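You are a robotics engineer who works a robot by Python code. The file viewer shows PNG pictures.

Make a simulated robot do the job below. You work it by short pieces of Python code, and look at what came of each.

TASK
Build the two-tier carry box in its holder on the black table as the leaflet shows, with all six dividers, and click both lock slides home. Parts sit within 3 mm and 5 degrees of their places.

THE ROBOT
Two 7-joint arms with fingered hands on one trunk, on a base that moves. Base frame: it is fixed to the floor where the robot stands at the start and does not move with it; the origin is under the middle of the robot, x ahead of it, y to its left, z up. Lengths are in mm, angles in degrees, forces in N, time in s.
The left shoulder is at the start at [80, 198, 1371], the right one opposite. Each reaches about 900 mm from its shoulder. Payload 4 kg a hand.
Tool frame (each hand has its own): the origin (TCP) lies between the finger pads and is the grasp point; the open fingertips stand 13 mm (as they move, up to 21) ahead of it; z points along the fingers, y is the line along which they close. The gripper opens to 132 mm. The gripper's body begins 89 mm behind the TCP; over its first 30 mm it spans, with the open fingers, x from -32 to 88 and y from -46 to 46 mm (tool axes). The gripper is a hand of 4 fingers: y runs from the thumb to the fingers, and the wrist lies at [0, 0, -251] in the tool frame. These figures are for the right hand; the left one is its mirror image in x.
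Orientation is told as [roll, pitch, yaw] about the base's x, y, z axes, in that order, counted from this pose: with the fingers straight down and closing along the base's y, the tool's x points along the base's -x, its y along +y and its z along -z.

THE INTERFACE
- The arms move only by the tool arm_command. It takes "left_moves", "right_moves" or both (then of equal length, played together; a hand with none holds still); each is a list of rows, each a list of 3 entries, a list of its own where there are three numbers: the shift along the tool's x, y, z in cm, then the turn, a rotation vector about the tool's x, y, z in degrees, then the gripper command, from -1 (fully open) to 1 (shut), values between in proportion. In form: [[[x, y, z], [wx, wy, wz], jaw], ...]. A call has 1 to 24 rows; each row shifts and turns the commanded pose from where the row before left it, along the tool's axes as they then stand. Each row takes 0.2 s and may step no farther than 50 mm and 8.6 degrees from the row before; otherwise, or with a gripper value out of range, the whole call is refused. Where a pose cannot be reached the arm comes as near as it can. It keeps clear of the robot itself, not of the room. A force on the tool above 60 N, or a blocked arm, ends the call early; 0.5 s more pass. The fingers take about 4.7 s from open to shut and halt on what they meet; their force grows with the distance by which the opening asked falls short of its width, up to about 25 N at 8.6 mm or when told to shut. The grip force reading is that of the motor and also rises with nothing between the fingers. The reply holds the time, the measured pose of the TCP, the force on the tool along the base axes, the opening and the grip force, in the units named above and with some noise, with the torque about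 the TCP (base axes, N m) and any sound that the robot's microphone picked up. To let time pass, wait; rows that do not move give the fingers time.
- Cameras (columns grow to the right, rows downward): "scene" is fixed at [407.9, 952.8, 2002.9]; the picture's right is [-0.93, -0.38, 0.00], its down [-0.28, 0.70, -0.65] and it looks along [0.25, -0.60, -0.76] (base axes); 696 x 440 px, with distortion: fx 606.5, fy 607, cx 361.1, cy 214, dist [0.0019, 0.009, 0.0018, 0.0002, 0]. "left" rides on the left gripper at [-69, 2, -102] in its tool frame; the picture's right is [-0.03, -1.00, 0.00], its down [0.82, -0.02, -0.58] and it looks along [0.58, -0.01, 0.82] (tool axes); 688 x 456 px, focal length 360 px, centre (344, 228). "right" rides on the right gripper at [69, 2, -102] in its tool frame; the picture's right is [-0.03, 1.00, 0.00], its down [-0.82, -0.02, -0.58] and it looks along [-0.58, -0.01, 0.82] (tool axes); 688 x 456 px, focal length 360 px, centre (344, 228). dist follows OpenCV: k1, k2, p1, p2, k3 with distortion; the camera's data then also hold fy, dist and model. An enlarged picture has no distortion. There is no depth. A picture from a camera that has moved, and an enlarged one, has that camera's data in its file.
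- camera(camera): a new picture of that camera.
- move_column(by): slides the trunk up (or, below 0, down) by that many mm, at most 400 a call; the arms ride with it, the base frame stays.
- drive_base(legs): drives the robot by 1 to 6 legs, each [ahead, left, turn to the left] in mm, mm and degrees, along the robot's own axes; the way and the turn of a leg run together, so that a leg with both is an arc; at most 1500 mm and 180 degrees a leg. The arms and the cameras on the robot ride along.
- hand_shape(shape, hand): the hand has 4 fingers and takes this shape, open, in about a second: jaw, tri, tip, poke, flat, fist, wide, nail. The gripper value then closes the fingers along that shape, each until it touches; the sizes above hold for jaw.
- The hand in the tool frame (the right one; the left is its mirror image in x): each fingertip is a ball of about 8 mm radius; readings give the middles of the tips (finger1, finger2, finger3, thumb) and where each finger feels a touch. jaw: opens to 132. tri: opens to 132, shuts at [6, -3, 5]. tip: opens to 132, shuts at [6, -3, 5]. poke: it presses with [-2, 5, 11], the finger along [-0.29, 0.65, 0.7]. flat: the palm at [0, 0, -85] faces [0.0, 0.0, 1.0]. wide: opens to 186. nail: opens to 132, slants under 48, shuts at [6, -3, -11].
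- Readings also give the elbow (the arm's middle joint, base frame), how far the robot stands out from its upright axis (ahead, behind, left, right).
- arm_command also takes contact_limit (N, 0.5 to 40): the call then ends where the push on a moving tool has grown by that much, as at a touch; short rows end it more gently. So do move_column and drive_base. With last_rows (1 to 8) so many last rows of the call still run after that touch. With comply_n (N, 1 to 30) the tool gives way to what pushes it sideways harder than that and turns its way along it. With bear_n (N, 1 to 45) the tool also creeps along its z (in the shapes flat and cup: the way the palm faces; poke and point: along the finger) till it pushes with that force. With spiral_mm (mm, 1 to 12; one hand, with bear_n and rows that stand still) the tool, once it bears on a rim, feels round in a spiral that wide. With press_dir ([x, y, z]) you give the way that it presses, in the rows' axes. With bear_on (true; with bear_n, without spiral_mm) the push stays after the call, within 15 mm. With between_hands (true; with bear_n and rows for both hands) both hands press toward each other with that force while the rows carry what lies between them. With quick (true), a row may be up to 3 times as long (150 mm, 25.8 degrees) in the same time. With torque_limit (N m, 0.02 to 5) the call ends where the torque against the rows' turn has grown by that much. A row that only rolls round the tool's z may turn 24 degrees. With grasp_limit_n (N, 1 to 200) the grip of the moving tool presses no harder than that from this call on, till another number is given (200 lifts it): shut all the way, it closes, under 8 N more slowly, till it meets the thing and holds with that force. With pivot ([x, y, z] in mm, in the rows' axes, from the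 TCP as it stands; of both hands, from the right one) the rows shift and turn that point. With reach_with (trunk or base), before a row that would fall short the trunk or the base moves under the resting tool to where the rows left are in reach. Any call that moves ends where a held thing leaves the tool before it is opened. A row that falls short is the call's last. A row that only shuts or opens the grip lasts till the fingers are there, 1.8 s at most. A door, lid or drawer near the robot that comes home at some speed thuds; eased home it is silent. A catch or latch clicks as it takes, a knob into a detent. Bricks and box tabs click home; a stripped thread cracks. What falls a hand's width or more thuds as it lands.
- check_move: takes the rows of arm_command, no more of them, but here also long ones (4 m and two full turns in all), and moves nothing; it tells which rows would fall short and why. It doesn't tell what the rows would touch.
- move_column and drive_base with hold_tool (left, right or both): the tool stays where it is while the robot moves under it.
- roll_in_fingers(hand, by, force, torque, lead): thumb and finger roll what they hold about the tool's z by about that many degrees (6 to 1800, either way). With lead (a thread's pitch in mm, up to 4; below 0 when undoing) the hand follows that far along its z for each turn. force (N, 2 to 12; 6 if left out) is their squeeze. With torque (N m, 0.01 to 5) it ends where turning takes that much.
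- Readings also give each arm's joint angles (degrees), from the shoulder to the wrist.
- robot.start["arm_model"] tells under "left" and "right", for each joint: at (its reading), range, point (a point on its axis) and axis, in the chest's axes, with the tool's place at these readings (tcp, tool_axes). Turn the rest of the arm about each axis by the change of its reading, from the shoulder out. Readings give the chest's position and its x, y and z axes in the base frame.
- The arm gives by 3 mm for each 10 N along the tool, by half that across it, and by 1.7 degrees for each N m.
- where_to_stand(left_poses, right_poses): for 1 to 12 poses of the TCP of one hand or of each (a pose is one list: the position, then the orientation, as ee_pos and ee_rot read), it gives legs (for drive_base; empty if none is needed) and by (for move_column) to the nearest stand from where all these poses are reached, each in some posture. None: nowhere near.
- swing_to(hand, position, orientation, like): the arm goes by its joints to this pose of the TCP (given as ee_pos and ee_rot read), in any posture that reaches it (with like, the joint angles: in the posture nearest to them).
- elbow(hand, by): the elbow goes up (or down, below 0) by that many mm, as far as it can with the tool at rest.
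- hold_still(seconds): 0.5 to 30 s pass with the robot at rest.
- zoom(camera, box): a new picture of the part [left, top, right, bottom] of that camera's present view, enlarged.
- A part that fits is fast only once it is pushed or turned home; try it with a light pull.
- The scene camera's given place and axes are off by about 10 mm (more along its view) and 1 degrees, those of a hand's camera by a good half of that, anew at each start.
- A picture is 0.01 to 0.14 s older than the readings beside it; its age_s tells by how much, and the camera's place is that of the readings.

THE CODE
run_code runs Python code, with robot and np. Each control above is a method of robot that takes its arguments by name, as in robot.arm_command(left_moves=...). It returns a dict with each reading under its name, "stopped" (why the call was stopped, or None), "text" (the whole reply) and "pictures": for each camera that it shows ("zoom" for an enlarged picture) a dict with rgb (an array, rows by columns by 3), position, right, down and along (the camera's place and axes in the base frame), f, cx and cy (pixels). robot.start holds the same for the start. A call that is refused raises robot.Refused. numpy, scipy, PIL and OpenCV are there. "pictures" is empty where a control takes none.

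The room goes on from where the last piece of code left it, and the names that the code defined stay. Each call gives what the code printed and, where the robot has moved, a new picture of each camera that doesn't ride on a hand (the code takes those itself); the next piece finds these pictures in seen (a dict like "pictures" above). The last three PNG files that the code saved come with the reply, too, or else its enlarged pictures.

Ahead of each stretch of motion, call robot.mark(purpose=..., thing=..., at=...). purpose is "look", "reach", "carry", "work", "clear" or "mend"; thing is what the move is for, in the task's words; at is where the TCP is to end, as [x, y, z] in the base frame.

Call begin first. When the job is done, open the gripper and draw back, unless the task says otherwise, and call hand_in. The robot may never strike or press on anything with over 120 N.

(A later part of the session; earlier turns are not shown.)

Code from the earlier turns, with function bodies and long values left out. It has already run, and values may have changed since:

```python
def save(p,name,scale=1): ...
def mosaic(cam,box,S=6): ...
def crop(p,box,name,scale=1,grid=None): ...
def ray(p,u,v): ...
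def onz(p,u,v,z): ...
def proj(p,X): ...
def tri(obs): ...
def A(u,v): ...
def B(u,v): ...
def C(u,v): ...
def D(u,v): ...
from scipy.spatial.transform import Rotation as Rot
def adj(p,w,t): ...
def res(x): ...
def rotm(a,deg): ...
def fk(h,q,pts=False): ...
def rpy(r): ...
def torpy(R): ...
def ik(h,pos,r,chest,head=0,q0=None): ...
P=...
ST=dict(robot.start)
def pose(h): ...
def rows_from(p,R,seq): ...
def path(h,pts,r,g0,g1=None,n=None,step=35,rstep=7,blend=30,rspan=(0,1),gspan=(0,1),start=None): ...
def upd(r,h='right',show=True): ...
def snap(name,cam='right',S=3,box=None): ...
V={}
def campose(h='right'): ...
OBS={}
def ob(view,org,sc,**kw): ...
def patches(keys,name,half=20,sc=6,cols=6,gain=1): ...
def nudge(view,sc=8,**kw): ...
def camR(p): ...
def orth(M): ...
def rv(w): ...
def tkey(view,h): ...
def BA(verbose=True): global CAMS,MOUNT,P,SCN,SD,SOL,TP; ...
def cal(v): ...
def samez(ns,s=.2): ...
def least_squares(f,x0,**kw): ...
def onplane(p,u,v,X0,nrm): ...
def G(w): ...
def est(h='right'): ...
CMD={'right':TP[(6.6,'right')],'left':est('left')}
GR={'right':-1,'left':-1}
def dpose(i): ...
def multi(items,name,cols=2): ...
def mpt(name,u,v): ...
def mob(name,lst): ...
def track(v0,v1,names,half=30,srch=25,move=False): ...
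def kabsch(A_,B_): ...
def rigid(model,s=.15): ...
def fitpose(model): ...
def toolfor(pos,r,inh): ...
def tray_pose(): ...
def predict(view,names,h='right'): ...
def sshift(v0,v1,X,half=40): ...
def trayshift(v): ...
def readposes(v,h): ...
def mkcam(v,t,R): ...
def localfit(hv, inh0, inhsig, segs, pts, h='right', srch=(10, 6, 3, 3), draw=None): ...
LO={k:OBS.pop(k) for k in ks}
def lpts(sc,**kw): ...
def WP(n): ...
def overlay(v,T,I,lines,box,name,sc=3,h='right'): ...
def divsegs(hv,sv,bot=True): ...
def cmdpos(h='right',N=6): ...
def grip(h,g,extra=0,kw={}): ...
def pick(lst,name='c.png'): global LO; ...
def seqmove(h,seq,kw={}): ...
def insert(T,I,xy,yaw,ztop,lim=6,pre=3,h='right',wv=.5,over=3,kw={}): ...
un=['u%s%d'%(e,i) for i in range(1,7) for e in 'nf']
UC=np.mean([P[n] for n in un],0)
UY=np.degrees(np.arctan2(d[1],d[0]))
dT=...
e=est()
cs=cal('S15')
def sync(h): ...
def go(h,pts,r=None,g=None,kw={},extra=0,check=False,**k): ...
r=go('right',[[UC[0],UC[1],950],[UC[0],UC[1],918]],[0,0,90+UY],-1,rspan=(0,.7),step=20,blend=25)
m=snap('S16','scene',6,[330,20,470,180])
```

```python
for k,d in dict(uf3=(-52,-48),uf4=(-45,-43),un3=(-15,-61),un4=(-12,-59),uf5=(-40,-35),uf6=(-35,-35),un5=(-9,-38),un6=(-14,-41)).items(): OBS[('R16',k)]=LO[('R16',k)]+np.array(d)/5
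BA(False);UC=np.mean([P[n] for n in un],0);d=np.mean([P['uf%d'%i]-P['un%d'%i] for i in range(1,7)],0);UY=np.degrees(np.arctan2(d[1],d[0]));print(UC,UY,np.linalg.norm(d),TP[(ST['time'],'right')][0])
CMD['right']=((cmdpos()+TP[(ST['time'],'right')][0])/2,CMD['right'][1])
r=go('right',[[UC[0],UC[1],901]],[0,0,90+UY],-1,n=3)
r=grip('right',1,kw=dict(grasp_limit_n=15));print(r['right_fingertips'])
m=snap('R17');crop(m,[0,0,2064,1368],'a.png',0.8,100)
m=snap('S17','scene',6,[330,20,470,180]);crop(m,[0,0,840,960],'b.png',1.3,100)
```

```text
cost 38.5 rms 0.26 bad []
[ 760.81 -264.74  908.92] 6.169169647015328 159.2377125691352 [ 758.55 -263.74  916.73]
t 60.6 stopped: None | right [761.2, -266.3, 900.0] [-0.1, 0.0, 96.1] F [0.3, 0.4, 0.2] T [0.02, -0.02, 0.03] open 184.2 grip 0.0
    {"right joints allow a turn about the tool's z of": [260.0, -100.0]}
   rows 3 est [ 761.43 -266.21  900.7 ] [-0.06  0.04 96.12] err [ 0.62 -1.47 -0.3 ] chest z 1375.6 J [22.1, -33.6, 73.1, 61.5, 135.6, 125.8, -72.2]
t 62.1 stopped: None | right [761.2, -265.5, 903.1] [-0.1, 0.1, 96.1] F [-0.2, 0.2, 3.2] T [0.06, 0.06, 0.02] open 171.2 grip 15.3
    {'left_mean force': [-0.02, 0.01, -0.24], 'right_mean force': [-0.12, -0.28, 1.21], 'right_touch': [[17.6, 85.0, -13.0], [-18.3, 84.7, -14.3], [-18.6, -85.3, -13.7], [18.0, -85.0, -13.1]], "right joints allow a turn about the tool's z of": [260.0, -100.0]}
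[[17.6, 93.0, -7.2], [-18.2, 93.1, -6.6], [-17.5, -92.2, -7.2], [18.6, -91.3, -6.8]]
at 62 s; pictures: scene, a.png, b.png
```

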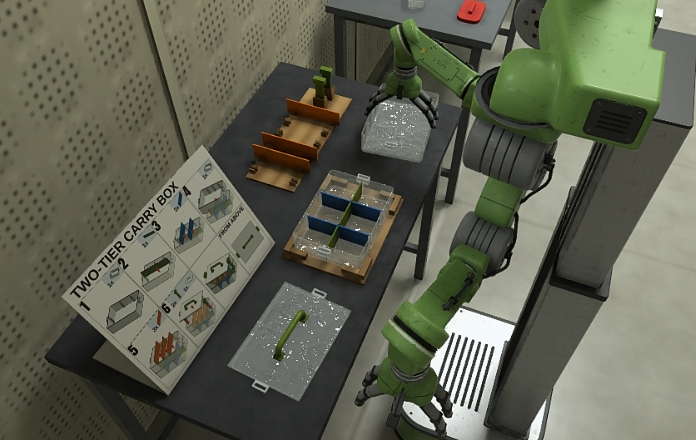

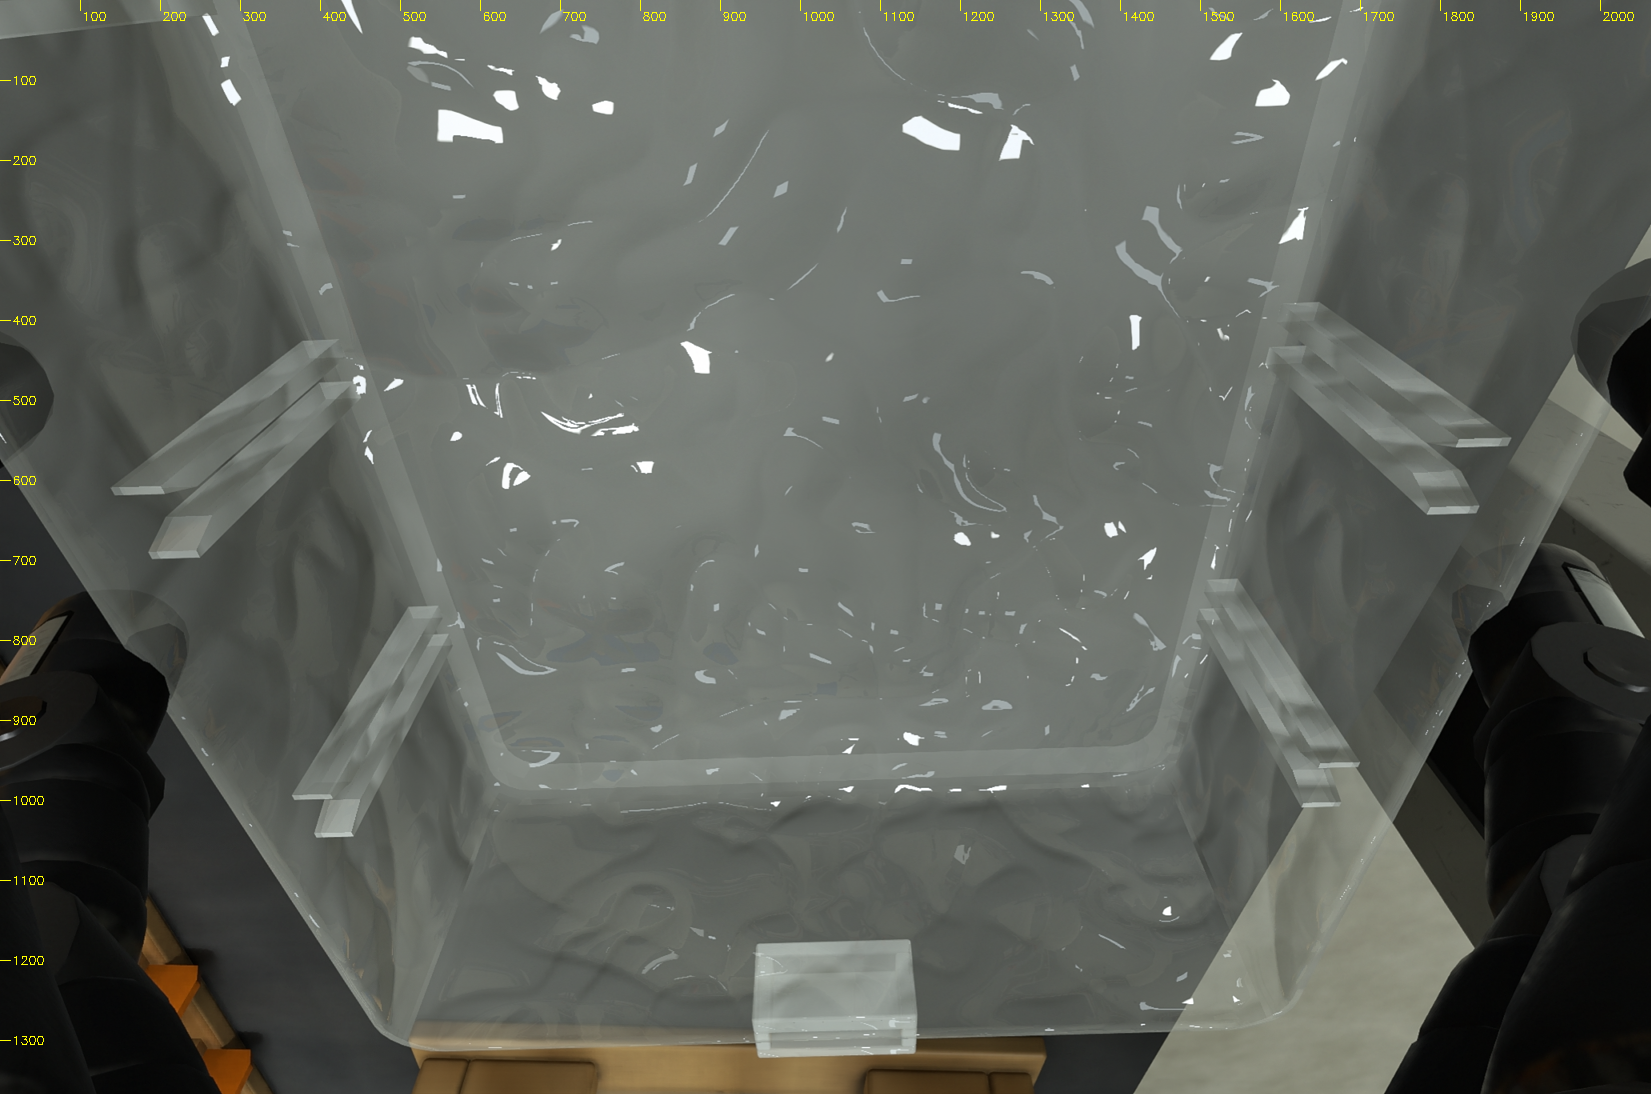

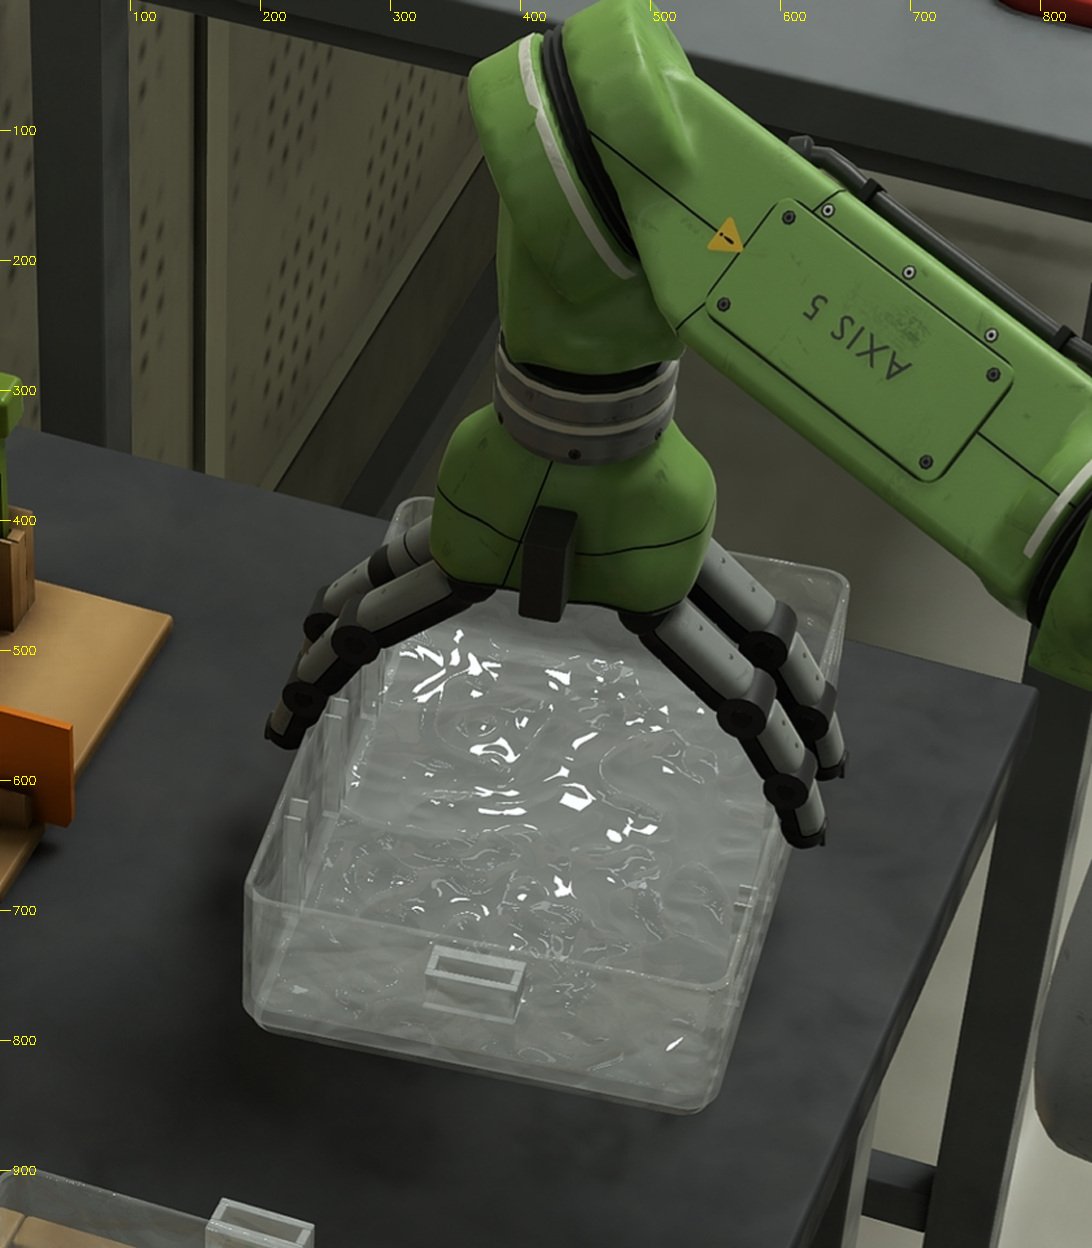

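```python
ns=['uf3','uf4','un3','un4','uf5','uf6','un5','un6']
ex=rotm([0,0,1],UY)[:,0];ey=rotm([0,0,1],UY)[:,1]
Ru=rpy([0,0,90+UY]);UM={n:Ru.T@(P[n]-UC) for n in un}
ob('R17',(0,0),.8,uf3=(138,491),uf4=(175,555),uf5=(312,797),uf6=(334,834),un3=(1484,442),un4=(1452,510),un5=(1339,765),un6=(1321,804))
robot.mark(purpose='carry',thing='upper tray',at=[770,117,965])
print(cmdpos());c=CMD['right'][0]
r=go('right',[c+[0,0,12]],None,None,n=2);print(r['right_fingertips'])
snap('R18');track('R17','R18',ns,half=45,srch=40)
hp={k:OBS.pop(k) for k in list(OBS) if k[0] in('R17','R18')}
for v in('R17','R18'): T,I=localfit(v,(np.array([0,0,-6.]),np.eye(3)),np.ones(6)*3,[],[(v,'o',UM[n],hp[(v,n)]) for n in ns],srch=(1,))
```

```text
[ 761.38 -265.43  901.22]
t 62.9 stopped: None | right [761.5, -264.7, 912.1] [-0.2, 0.1, 96.1] F [0.2, -0.4, -1.2] T [-0.02, 0.01, 0.02] open 170.9 grip 14.8
    {'right_touch': [[17.8, 85.1, -13.1], [-18.1, 85.0, -12.8], [-17.3, -84.4, -12.5], [18.6, -85.1, -12.8]], "right joints allow a turn about the tool's z of": [270.0, -100.0]}
   rows 2 est [ 761.2  -264.88  911.86] [-0.18  0.17 96.05] err [ 0.39 -0.14 -1.14] chest z 1375.5 J [22.1, -34.4, 75.0, 61.8, 134.3, 127.9, -73.4]
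[[17.6, 93.0, -7.2], [-18.2, 93.1, -6.6], [-17.5, -92.2, -7.2], [18.6, -91.3, -6.8]]
uf3 0.98 1 -2
uf4 0.97 2 -3
un3 0.88 -1 -2
un4 0.93 -1 -2
uf5 0.96 3 -5
uf6 0.96 3 -6
un5 0.92 -2 -5
un6 0.74 -2 -5
edge res []
pt res [[-0.1, -0.4], [-0.7, -0.2], [-1.5, 0.5], [1.4, 0.1], [1.1, -0.2], [0.1, 0.6], [-0.2, -0.7], [0.3, 0.4]]
tool [ 761.48 -265.48  902.45] [-0.07  0.13 96.1 ] d [-0.  0.  0.  0. -0. -0.] | inh [ 0.18 -0.04 -7.02] [-0.15 -0.12 -0.2 ] | obj [ 761.53 -265.64  909.47] [ 0.09  0.01 96.29]
edge res []
pt res [[0.3, -0.5], [-0.9, 0.2], [-1.2, 0.4], [1.3, -0.3], [0.9, -0.5], [-0.0, 0.7], [-0.3, -0.3], [0.1, 0.3]]
tool [ 761.2  -264.88  911.86] [-0.18  0.17 96.05] d [ 0. -0. -0.  0.  0. -0.] | inh [ 0.28 -0.09 -6.77] [-0.22  0.37 -0.24] | obj [ 761.29 -265.13  918.63] [ 0.05  0.54 96.28]
at 63 s; pictures: scene, 744_zoom.png, 745_zoom.png, 746_zoom.png
```

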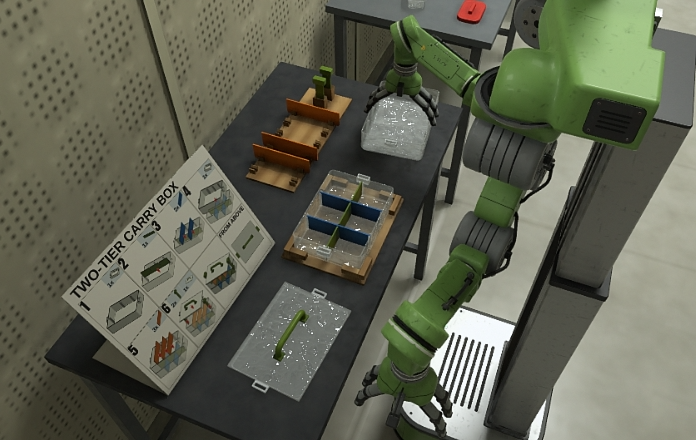

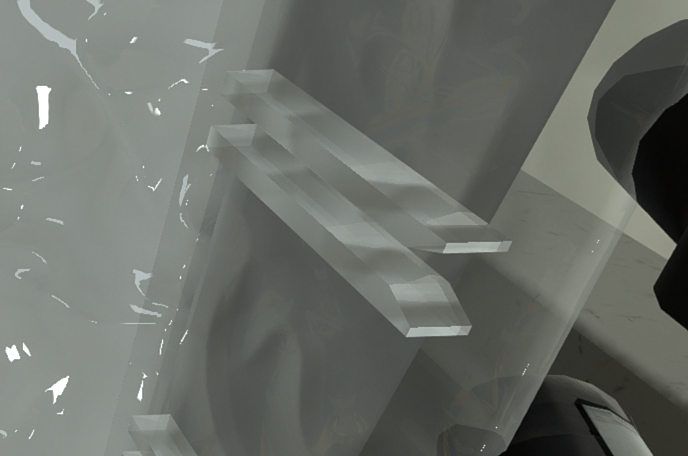

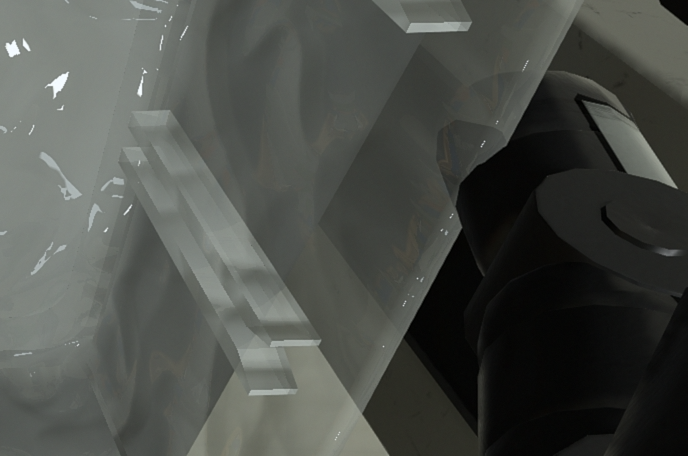

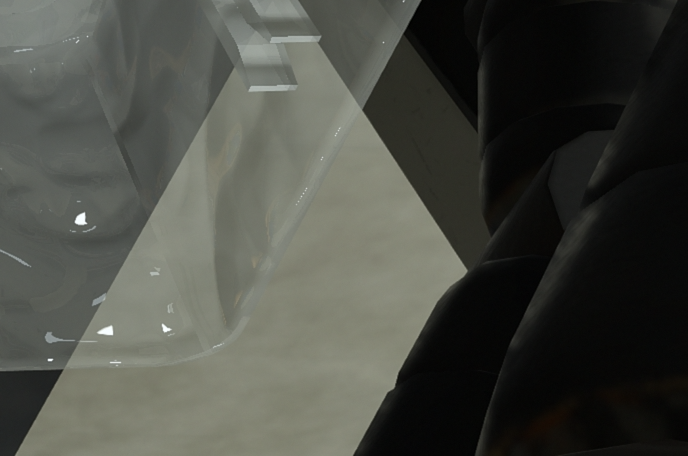

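```python
r=upd(robot.hold_still(seconds=0.6))
def trayfit(v0,v1,extra=[]):
    for n in ns: OBS[(v0,n)]=hp[(v0,n)]
    track(v0,v1,ns,half=45,srch=40,move=True)
    for n in ns: hp[(v1,n)]=OBS.pop((v1,n))
    return localfit(v1,(np.array([0,0,-6.]),np.eye(3)),np.ones(6)*3,[],[(v1,'o',UM[n],hp[(v1,n)]) for n in ns]+extra,srch=(1,))
snap('R19');T2,I2=trayfit('R18','R19')
dz=I2[0][2]-I[0][2];da=np.degrees(np.linalg.norm(Rot.from_matrix(I2[1]@I[1].T).as_rotvec()));print(dz,da)
TC,TY=tray_pose();print(TC,TY,dT)
if abs(dz)<.2 and da<.3:
    CMD['right']=(cmdpos(),CMD['right'][1]);c=CMD['right'][0]
    t,R=toolfor([TC[0]+dT[0],TC[1]+dT[1],985],[0,0,90+TY],I2)
    r=go('right',[[c[0]+5,c[1],998],[t[0],t[1],998],t],R,None,step=28,blend=35,rspan=(.1,.8),extra=1)
    m=snap('R20');crop(m,[0,0,2064,1368],'a.png',0.8,100)
    m=snap('S20','scene',6,[270,110,420,290]);crop(m,[0,0,900,1080],'b.png',1.4,100)
    T,I=trayfit('R19','R20');print(cmdpos())
else: save(V['R19'],'a.png',.3)
```

```text
t 63.5 stopped: None | right [761.6, -264.8, 911.9] [-0.1, 0.1, 96.1] F [-1.1, 0.5, -1.5] T [0.03, 0.02, 0.01] open 170.9 grip 14.8
    {'left_mean force': [0.14, 0.18, -0.17], 'right_mean force': [0.19, 0.21, -1.35], 'right_touch': [[17.9, 85.5, -12.5], [-18.9, 85.2, -12.8], [-17.9, -85.8, -12.6], [18.1, -84.9, -13.4]]}
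uf3 0.99 0 0
uf4 0.99 0 0
un3 0.99 0 0
un4 0.99 0 0
uf5 0.99 0 0
uf6 0.98 0 0
un5 0.94 0 0
un6 0.96 0 0
edge res []
pt res [[0.3, -0.5], [-0.9, 0.2], [-1.2, 0.4], [1.3, -0.3], [0.9, -0.5], [-0.0, 0.7], [-0.3, -0.3], [0.1, 0.3]]
tool [ 761.3  -264.98  911.66] [-0.1   0.17 96.05] d [-0.  0. -0.  0.  0. -0.] | inh [ 0.28 -0.09 -6.77] [-0.22  0.37 -0.24] | obj [ 761.4  -265.23  918.43] [ 0.12  0.54 96.29]
4.5157934280837253e-07 1.414263975784379e-06
[770.6  116.74 911.38] 0.05953322941016381 [-0.32  0.76  0.  ]
t 68.2 stopped: None | right [770.7, 117.1, 977.3] [-0.4, -0.5, 90.0] F [-0.6, 0.3, -0.5] T [-0.01, -0.05, 0.01] open 168.4 grip 14.5
    {'right_touch': [[17.9, 85.6, -14.4], [-17.5, 86.0, -14.7], [-17.9, -84.6, -11.3], [18.1, -84.2, -11.9]], "right joints allow a turn about the tool's z of": [200.0, -160.0]}
   rows 18 est [771.03 116.84 976.76] [-0.32 -0.5  89.94] err [ 0.81 -0.98 -1.48] chest z 1377.0 J [-36.6, -13.1, 67.9, 57.5, 121.7, 145.9, -21.3]
uf3 0.93 11 -4
uf4 0.76 10 -4
un3 0.77 9 2
un4 0.83 9 2
uf5 0.88 6 -3
uf6 0.84 6 -3
un5 0.73 7 4
un6 0.88 7 4
edge res []
pt res [[0.2, -0.6], [-1.0, 0.1], [-1.1, 0.4], [1.0, 0.0], [1.3, -0.6], [-0.1, 0.9], [-0.1, -0.5], [0.1, 0.3]]
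tool [771.03 116.84 976.76] [-0.32 -0.5  89.94] d [ 0.  0.  0. -0. -0.  0.] | inh [ 0.27  0.56 -6.63] [-0.59  0.13 -0.21] | obj [770.44 116.51 983.38] [ 0.27 -0.37 90.15]
[770.66 117.7  977.92]
at 68 s; pictures: scene, a.png, b.png
```

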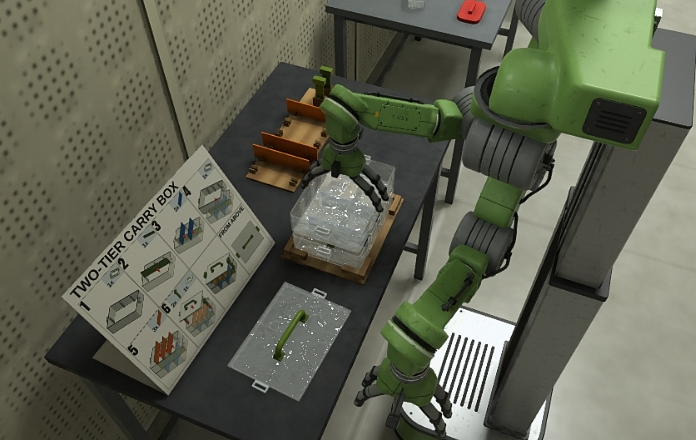

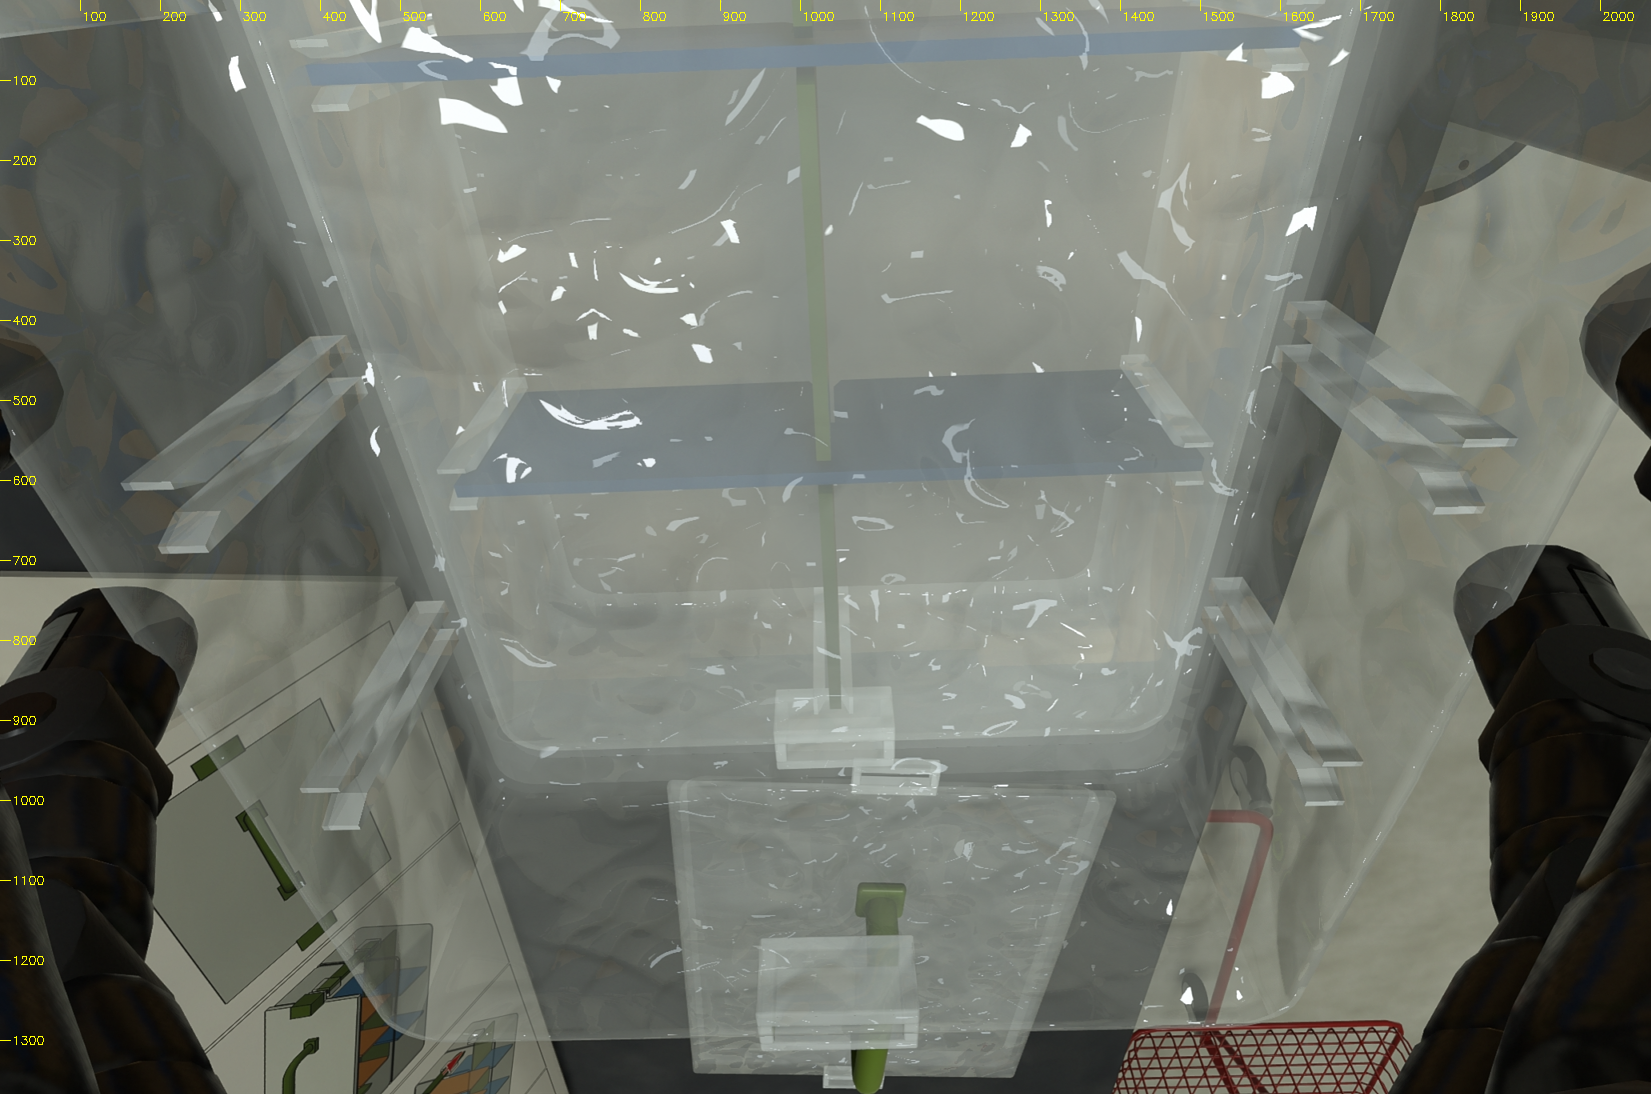

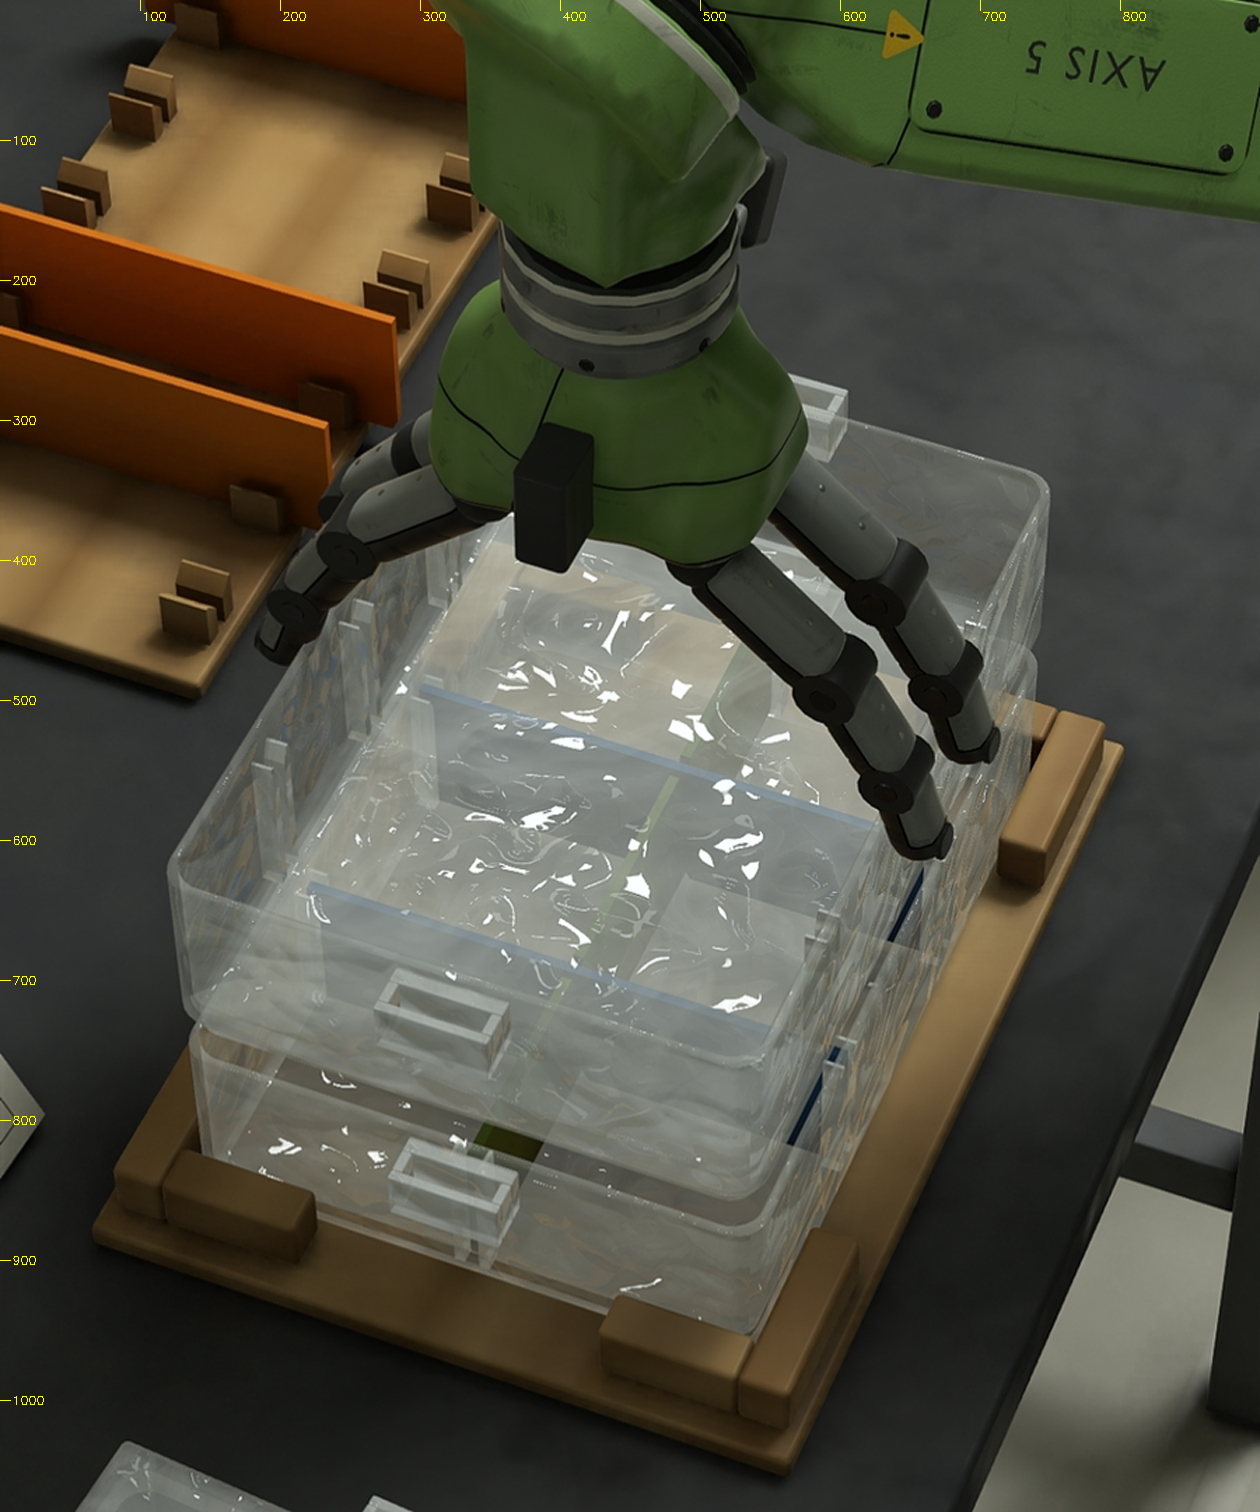

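```python
pick([('R20',['lf1','lf2','ln2','lf3','lf4','ln3','ln4','ll1','ll2'])])
```

```text
at 68 s; pictures: c.png
```

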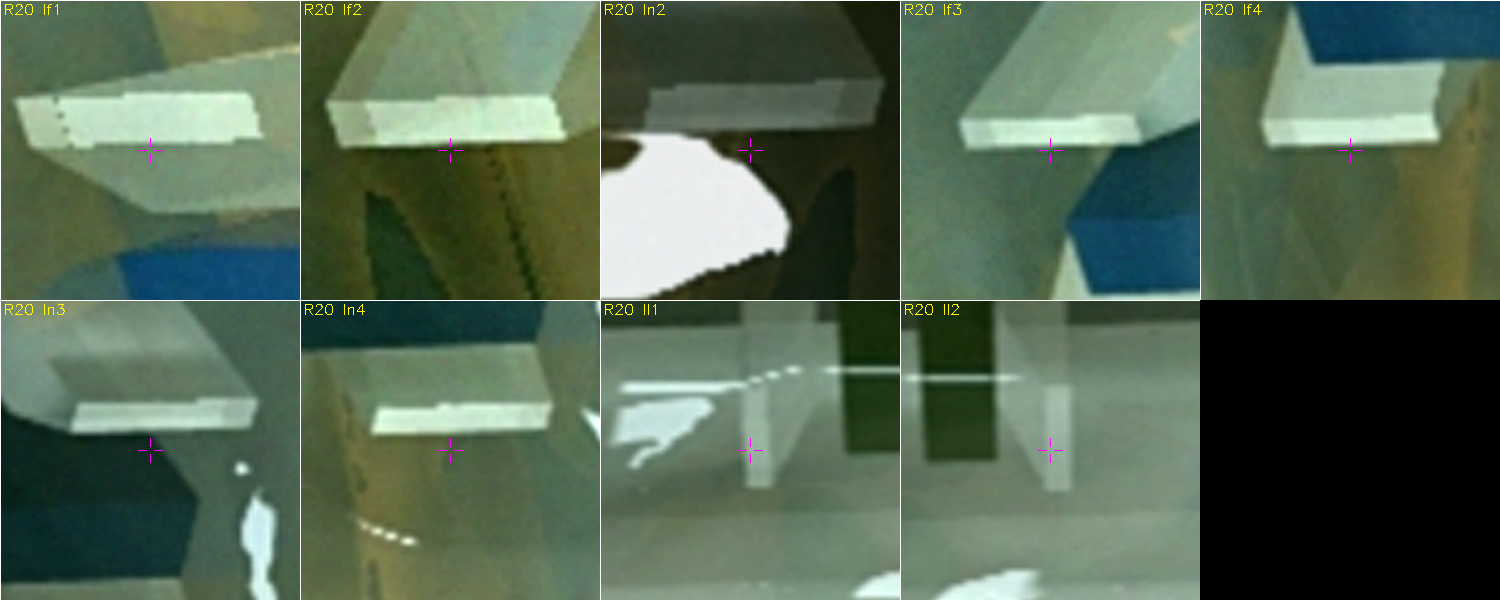

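```python
pts=lpts(5,lf1=(-10,-30),lf2=(-4,-29),ln2=(12,-43),lf3=(1,-19),lf4=(0,-19),ln3=(13,-34),ln4=(12,-32),ll1=(7,-15),ll2=(8,-12))
T,I=localfit('R20',I,np.ones(6)*3,[],[('R20','o',UM[n],hp[('R20',n)]) for n in ns]+pts,srch=(1,))
print('target',TC+dT,TY)
r=insert(T,I,(TC+dT)[:2],90+TY,971.5,lim=6,pre=1.5)
m=snap('R21');crop(m,[0,0,2064,1368],'a.png',0.6,100)
m=snap('S21','scene',6,[270,110,420,290]);crop(m,[0,0,900,1080],'b.png',1.4,100)
T,I=trayfit('R20','R21')
pick([('R21',['lf1','lf2','ln2','lf3','lf4','ln3','ln4','ll1','ll2'])])
```

```text
edge res []
pt res [[0.2, -0.6], [-1.0, 0.1], [-1.1, 0.4], [1.0, 0.0], [1.3, -0.6], [-0.1, 0.9], [-0.1, -0.5], [0.1, 0.3], [0.6, -0.5], [-0.4, -0.3], [-0.0, -0.2], [-0.1, 0.0], [0.2, 0.2], [-0.3, 1.2], [-0.1, 1.0], [0.1, -0.2], [-0.0, -0.9]]
tool [771.23 117.7  976.84] [-0.28 -0.5  89.84] d [ 0.    0.04 -0.1   0.19  0.86  0.08] | inh [ 0.27  0.56 -6.63] [-0.59  0.13 -0.21] | obj [770.64 117.37 983.46] [ 0.31 -0.37 90.04]
target [770.28 117.5  911.38] 0.05953322941016381
t 69.5 stopped: None | right [771.5, 117.9, 965.2] [-0.6, 0.0, 90.0] F [0.5, -0.7, 3.6] T [0.03, 0.1, -0.01] open 169.1 grip 14.9
    {'right_touch': [[18.4, 86.2, -14.1], [-17.9, 86.4, -13.9], [-18.2, -83.9, -12.5], [18.9, -84.7, -12.0]], "right joints allow a turn about the tool's z of": [200.0, -160.0]}
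   est [771.58 118.26 964.32] [-0.52 -0.01 89.93] cmd [770.78 117.59 962.43] [-0.59 -0.13 89.85]
part [770.96 117.99 970.94] wanted [770.28 117.5 ] 971.5
uf3 0.93 -1 1
uf4 0.79 -1 1
un3 0.93 1 0
un4 0.94 1 1
uf5 0.88 -1 2
uf6 0.83 -1 2
un5 0.91 1 2
un6 0.92 1 2
edge res []
pt res [[0.2, -0.7], [-1.1, 0.2], [-1.3, 0.9], [1.0, -0.3], [1.2, -0.7], [-0.1, 0.9], [0.2, -0.7], [0.3, 0.3]]
tool [771.58 118.26 964.32] [-0.52 -0.01 89.93] d [ 0.  0.  0. -0.  0.  0.] | inh [ 0.27  0.51 -6.78] [-0.61 -0.03 -0.23] | obj [771.   117.99 971.09] [ 0.09 -0.03 90.16]
at 70 s; pictures: scene, a.png, b.png, c.png
```

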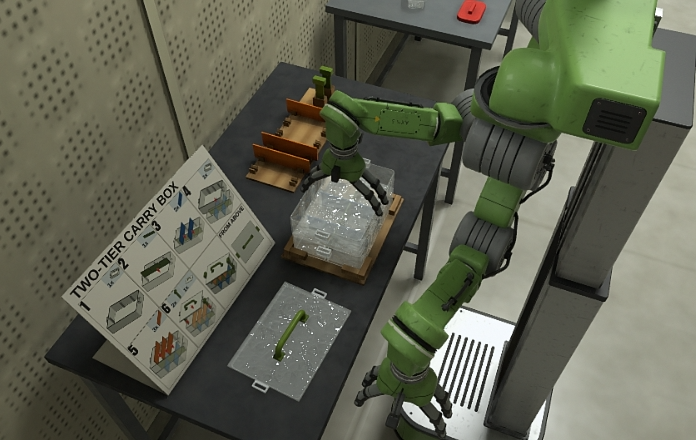

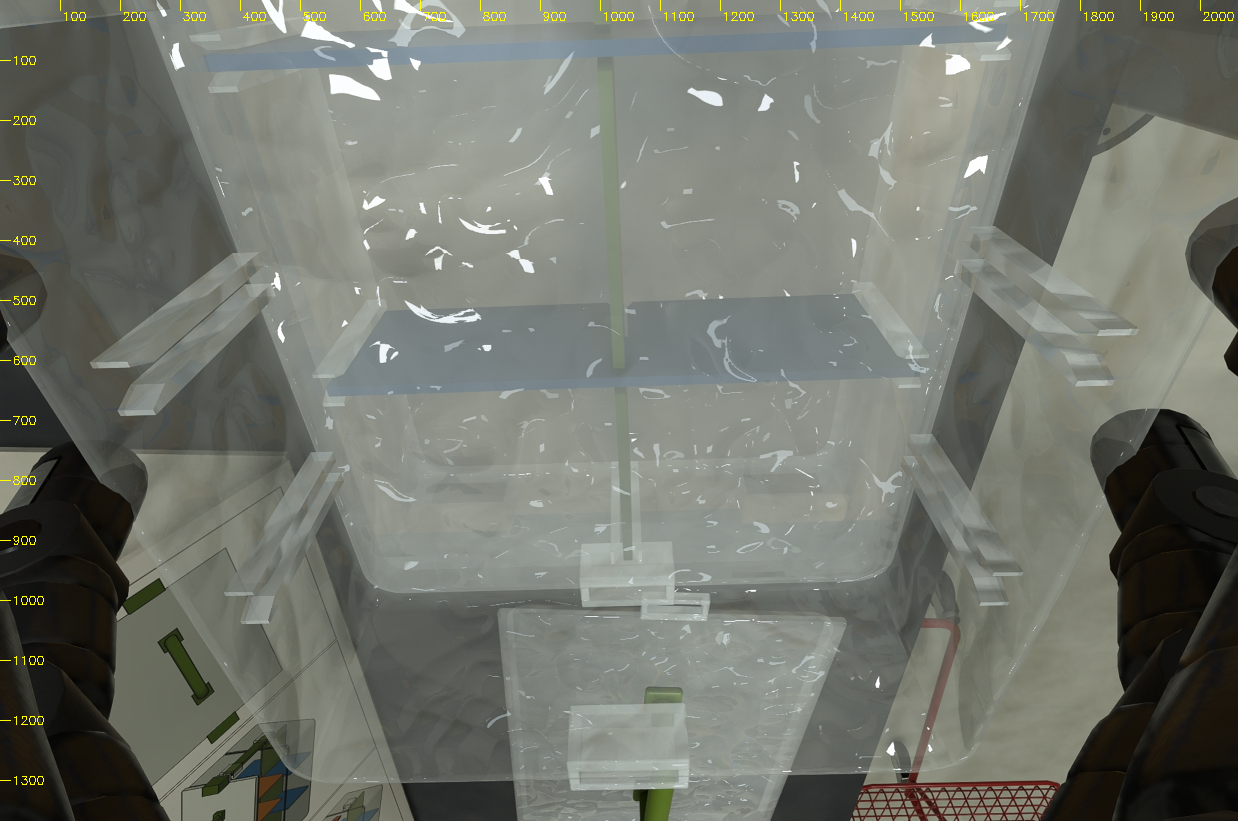

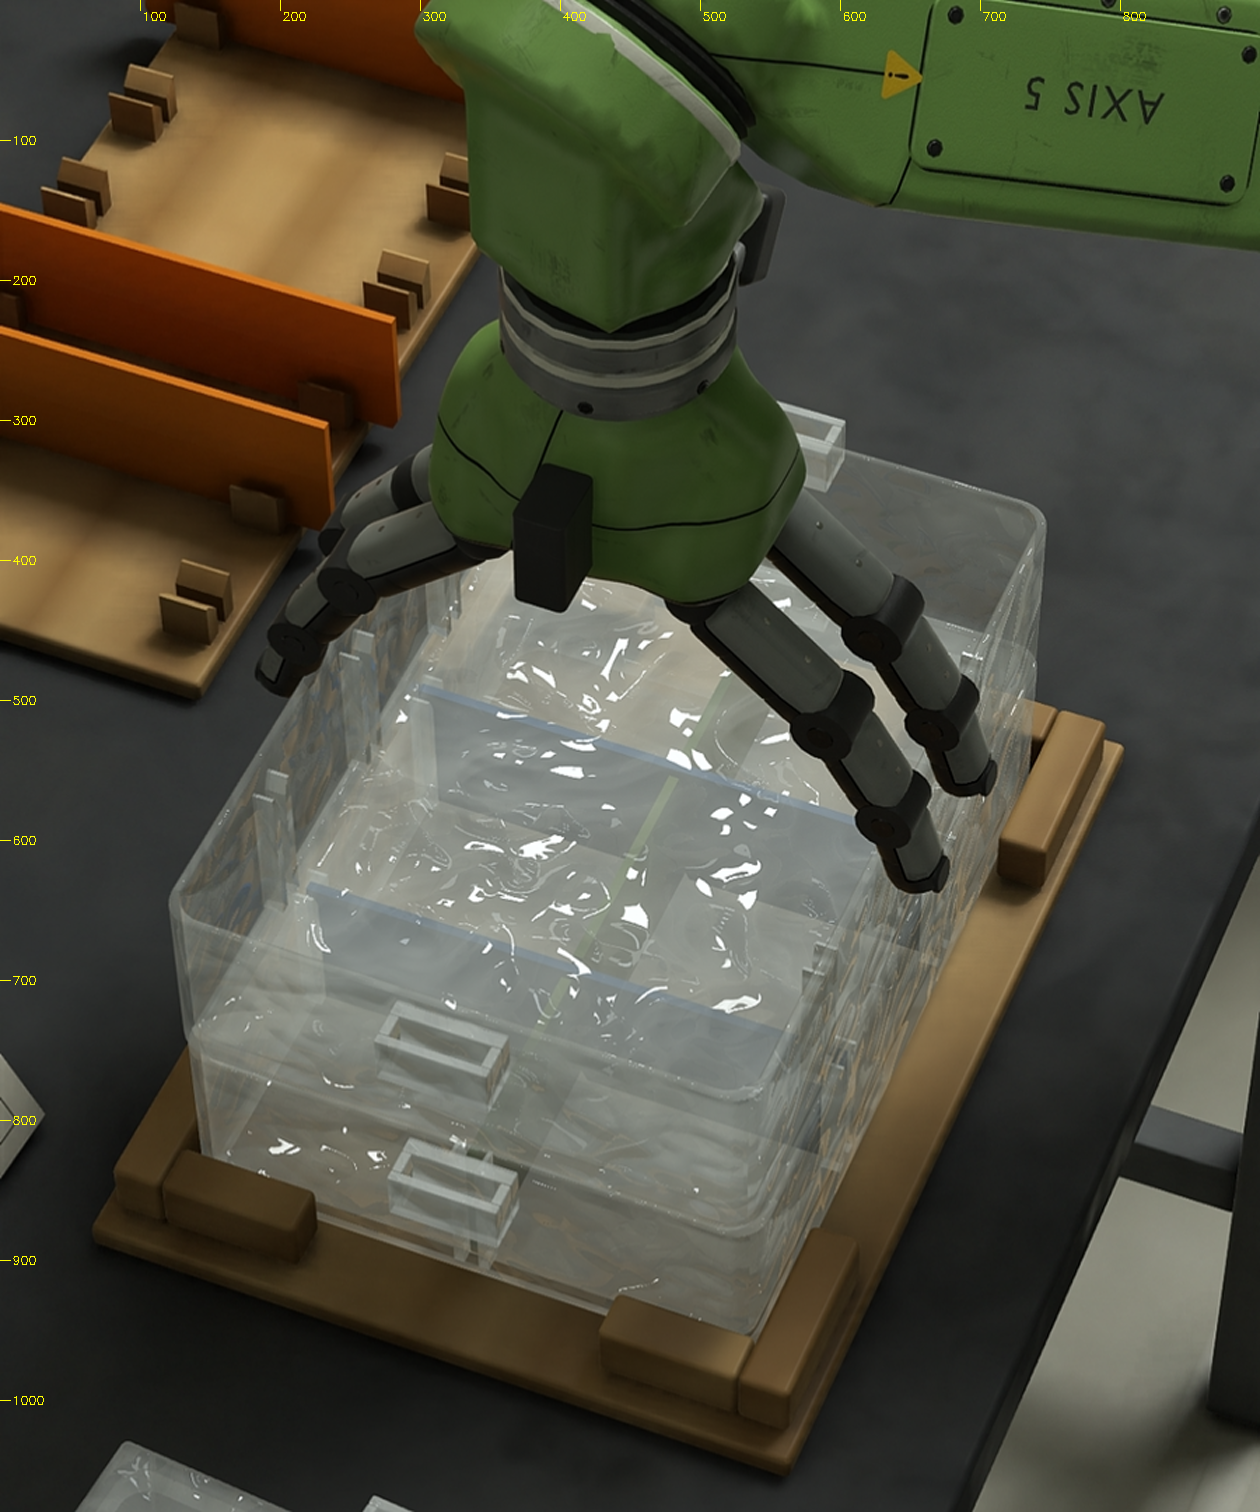

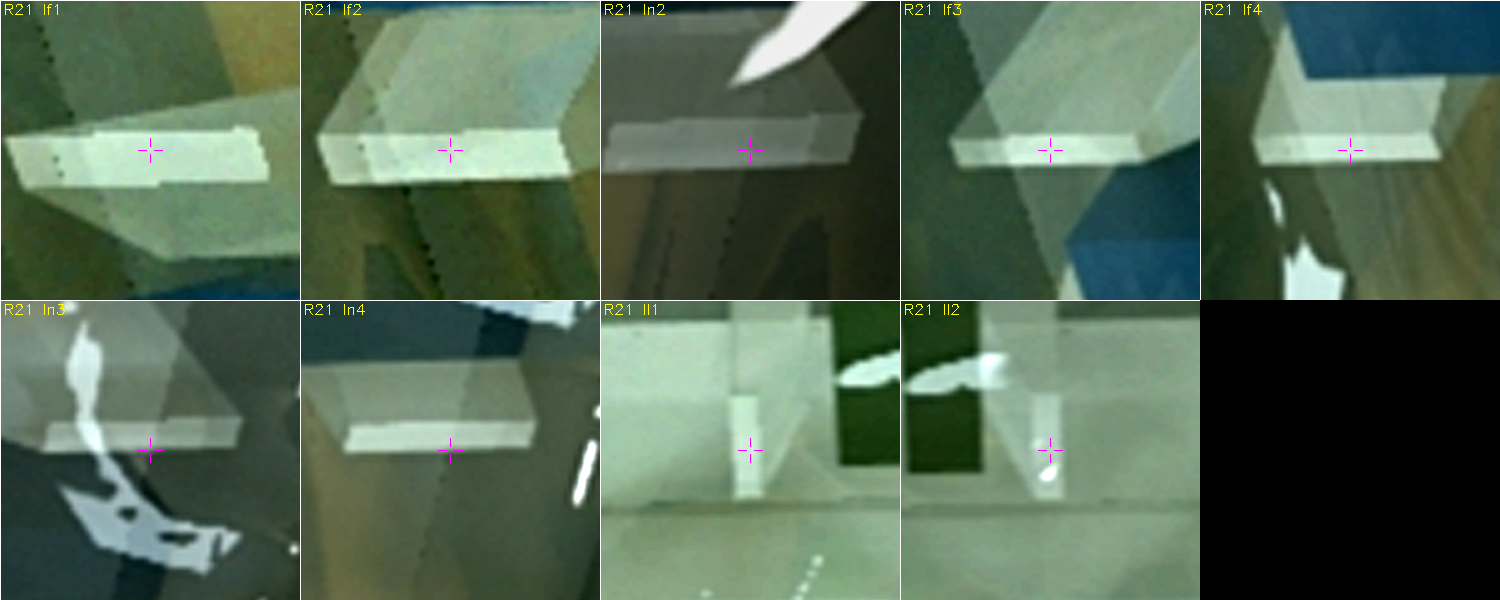

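```python
pts=lpts(5,lf1=(-12,8),lf2=(-4,6),ln2=(-20,-5),lf3=(-3,1),lf4=(-2,-2),ln3=(-8,-15),ln4=(-10,-14),ll1=(-4,-5),ll2=(-2,-4))
T,I=localfit('R21',I,np.ones(6)*3,[],[('R21','o',UM[n],hp[('R21',n)]) for n in ns]+pts,srch=(1,))
UT=(T[0]+T[1]@I[0],T[1]@I[1]);dU=np.zeros(3)
def WP(n):
    if n[0]=='u': return UT[0]+dU+UT[1]@UM[n]
    return P[n]+(dT if n[0]=='l' else 0)
robot.mark(purpose='clear',thing='upper tray',at=[775,115,1010])
r=grip('right',-1)
c=CMD['right'][0]
r=go('right',[[c[0],c[1],1008]],None,None,n=3)
d,yw,_=dpose(1);print(d,yw)
robot.mark(purpose='reach',thing='orange divider',at=[float(v) for v in d-[0,0,9]])
r=upd(robot.hand_shape(shape='jaw',hand='right'))
r=go('right',[[d[0],d[1],1008],d-[0,0,9]],[0,0,yw],G(22),rspan=(0,.75),gspan=(0,.7),blend=60,n=22,kw=dict(grasp_limit_n=200))
print('cmd by check',cmdpos(),'mine',CMD['right'][0])
m=snap('R22');crop(m,[0,0,2064,1368],'a.png',0.6,100)
m=snap('S22','scene',6,[230,60,420,290]);crop(m,[0,0,1140,1380],'b.png',1.2,100)
```

```text
edge res []
pt res [[0.2, -0.7], [-1.1, 0.2], [-1.3, 0.9], [1.0, -0.3], [1.2, -0.7], [-0.1, 0.9], [0.2, -0.7], [0.3, 0.3], [0.9, -0.4], [-0.6, -0.2], [0.1, -0.5], [0.0, -0.3], [-0.1, 0.2], [-0.5, 1.2], [0.0, 0.9], [0.3, -0.2], [-0.2, -0.4]]
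tool [771.33 118.25 964.63] [-0.47 -0.02 89.83] d [ 0.01  0.05 -0.09 -0.24 -0.01  0.31] | inh [ 0.27  0.51 -6.78] [-0.61 -0.03 -0.23] | obj [770.76 117.98 971.4 ] [ 0.13 -0.04 90.07]
t 71.5 stopped: None | right [772.8, 119.5, 965.6] [-0.5, 0.0, 90.0] F [0.1, 0.4, -0.2] T [0.04, 0.02, -0.03] open 186.1 grip 0.0
    {'left_mean force': [0.03, -0.04, 0.12], 'right_mean force': [0.27, -0.64, -0.16], "right joints allow a turn about the tool's z of": [200.0, -160.0]}
t 72.6 stopped: None | right [770.5, 117.9, 1008.0] [-0.5, 0.0, 90.0] F [0.9, 0.2, 0.2] T [0.0, 0.01, -0.02] open 186.1 grip 0.0
    {"right joints allow a turn about the tool's z of": [200.0, -160.0]}
   rows 3 est [ 770.92  118.11 1007.97] [-0.49 -0.01 89.92] err [ 0.14  0.51 -0.03] chest z 1377.0 J [-37.0, -13.9, 75.2, 53.4, 116.3, 151.9, -26.0]
[1005.22  -12.52  907.17] 0.18281951246087078
t 73.5 stopped: None | right [770.6, 117.8, 1007.7] [-0.5, 0.0, 90.0] F [-0.3, -0.2, -0.4] T [-0.02, 0.01, 0.0] open 132.2 grip 0.1
t 78.4 stopped: None | right [1004.4, -13.7, 897.8] [-0.1, 0.4, 0.1] F [-0.4, -0.3, -0.1] T [0.0, 0.01, 0.03] open 21.5 grip 0.1
    {"right joints allow a turn about the tool's z of": [100.0, -240.0]}
   rows 22 est [1005.05  -13.38  897.47] [-0.09  0.39  0.08] err [-0.17 -0.86 -0.7 ] chest z 1376.8 J [-11.7, 46.0, 6.0, 38.3, 144.4, 110.2, 66.5]
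cmd by check [1004.65  -13.15  898.42] mine [1005.22  -12.52  898.17]
at 78 s; pictures: scene, a.png, b.png
```

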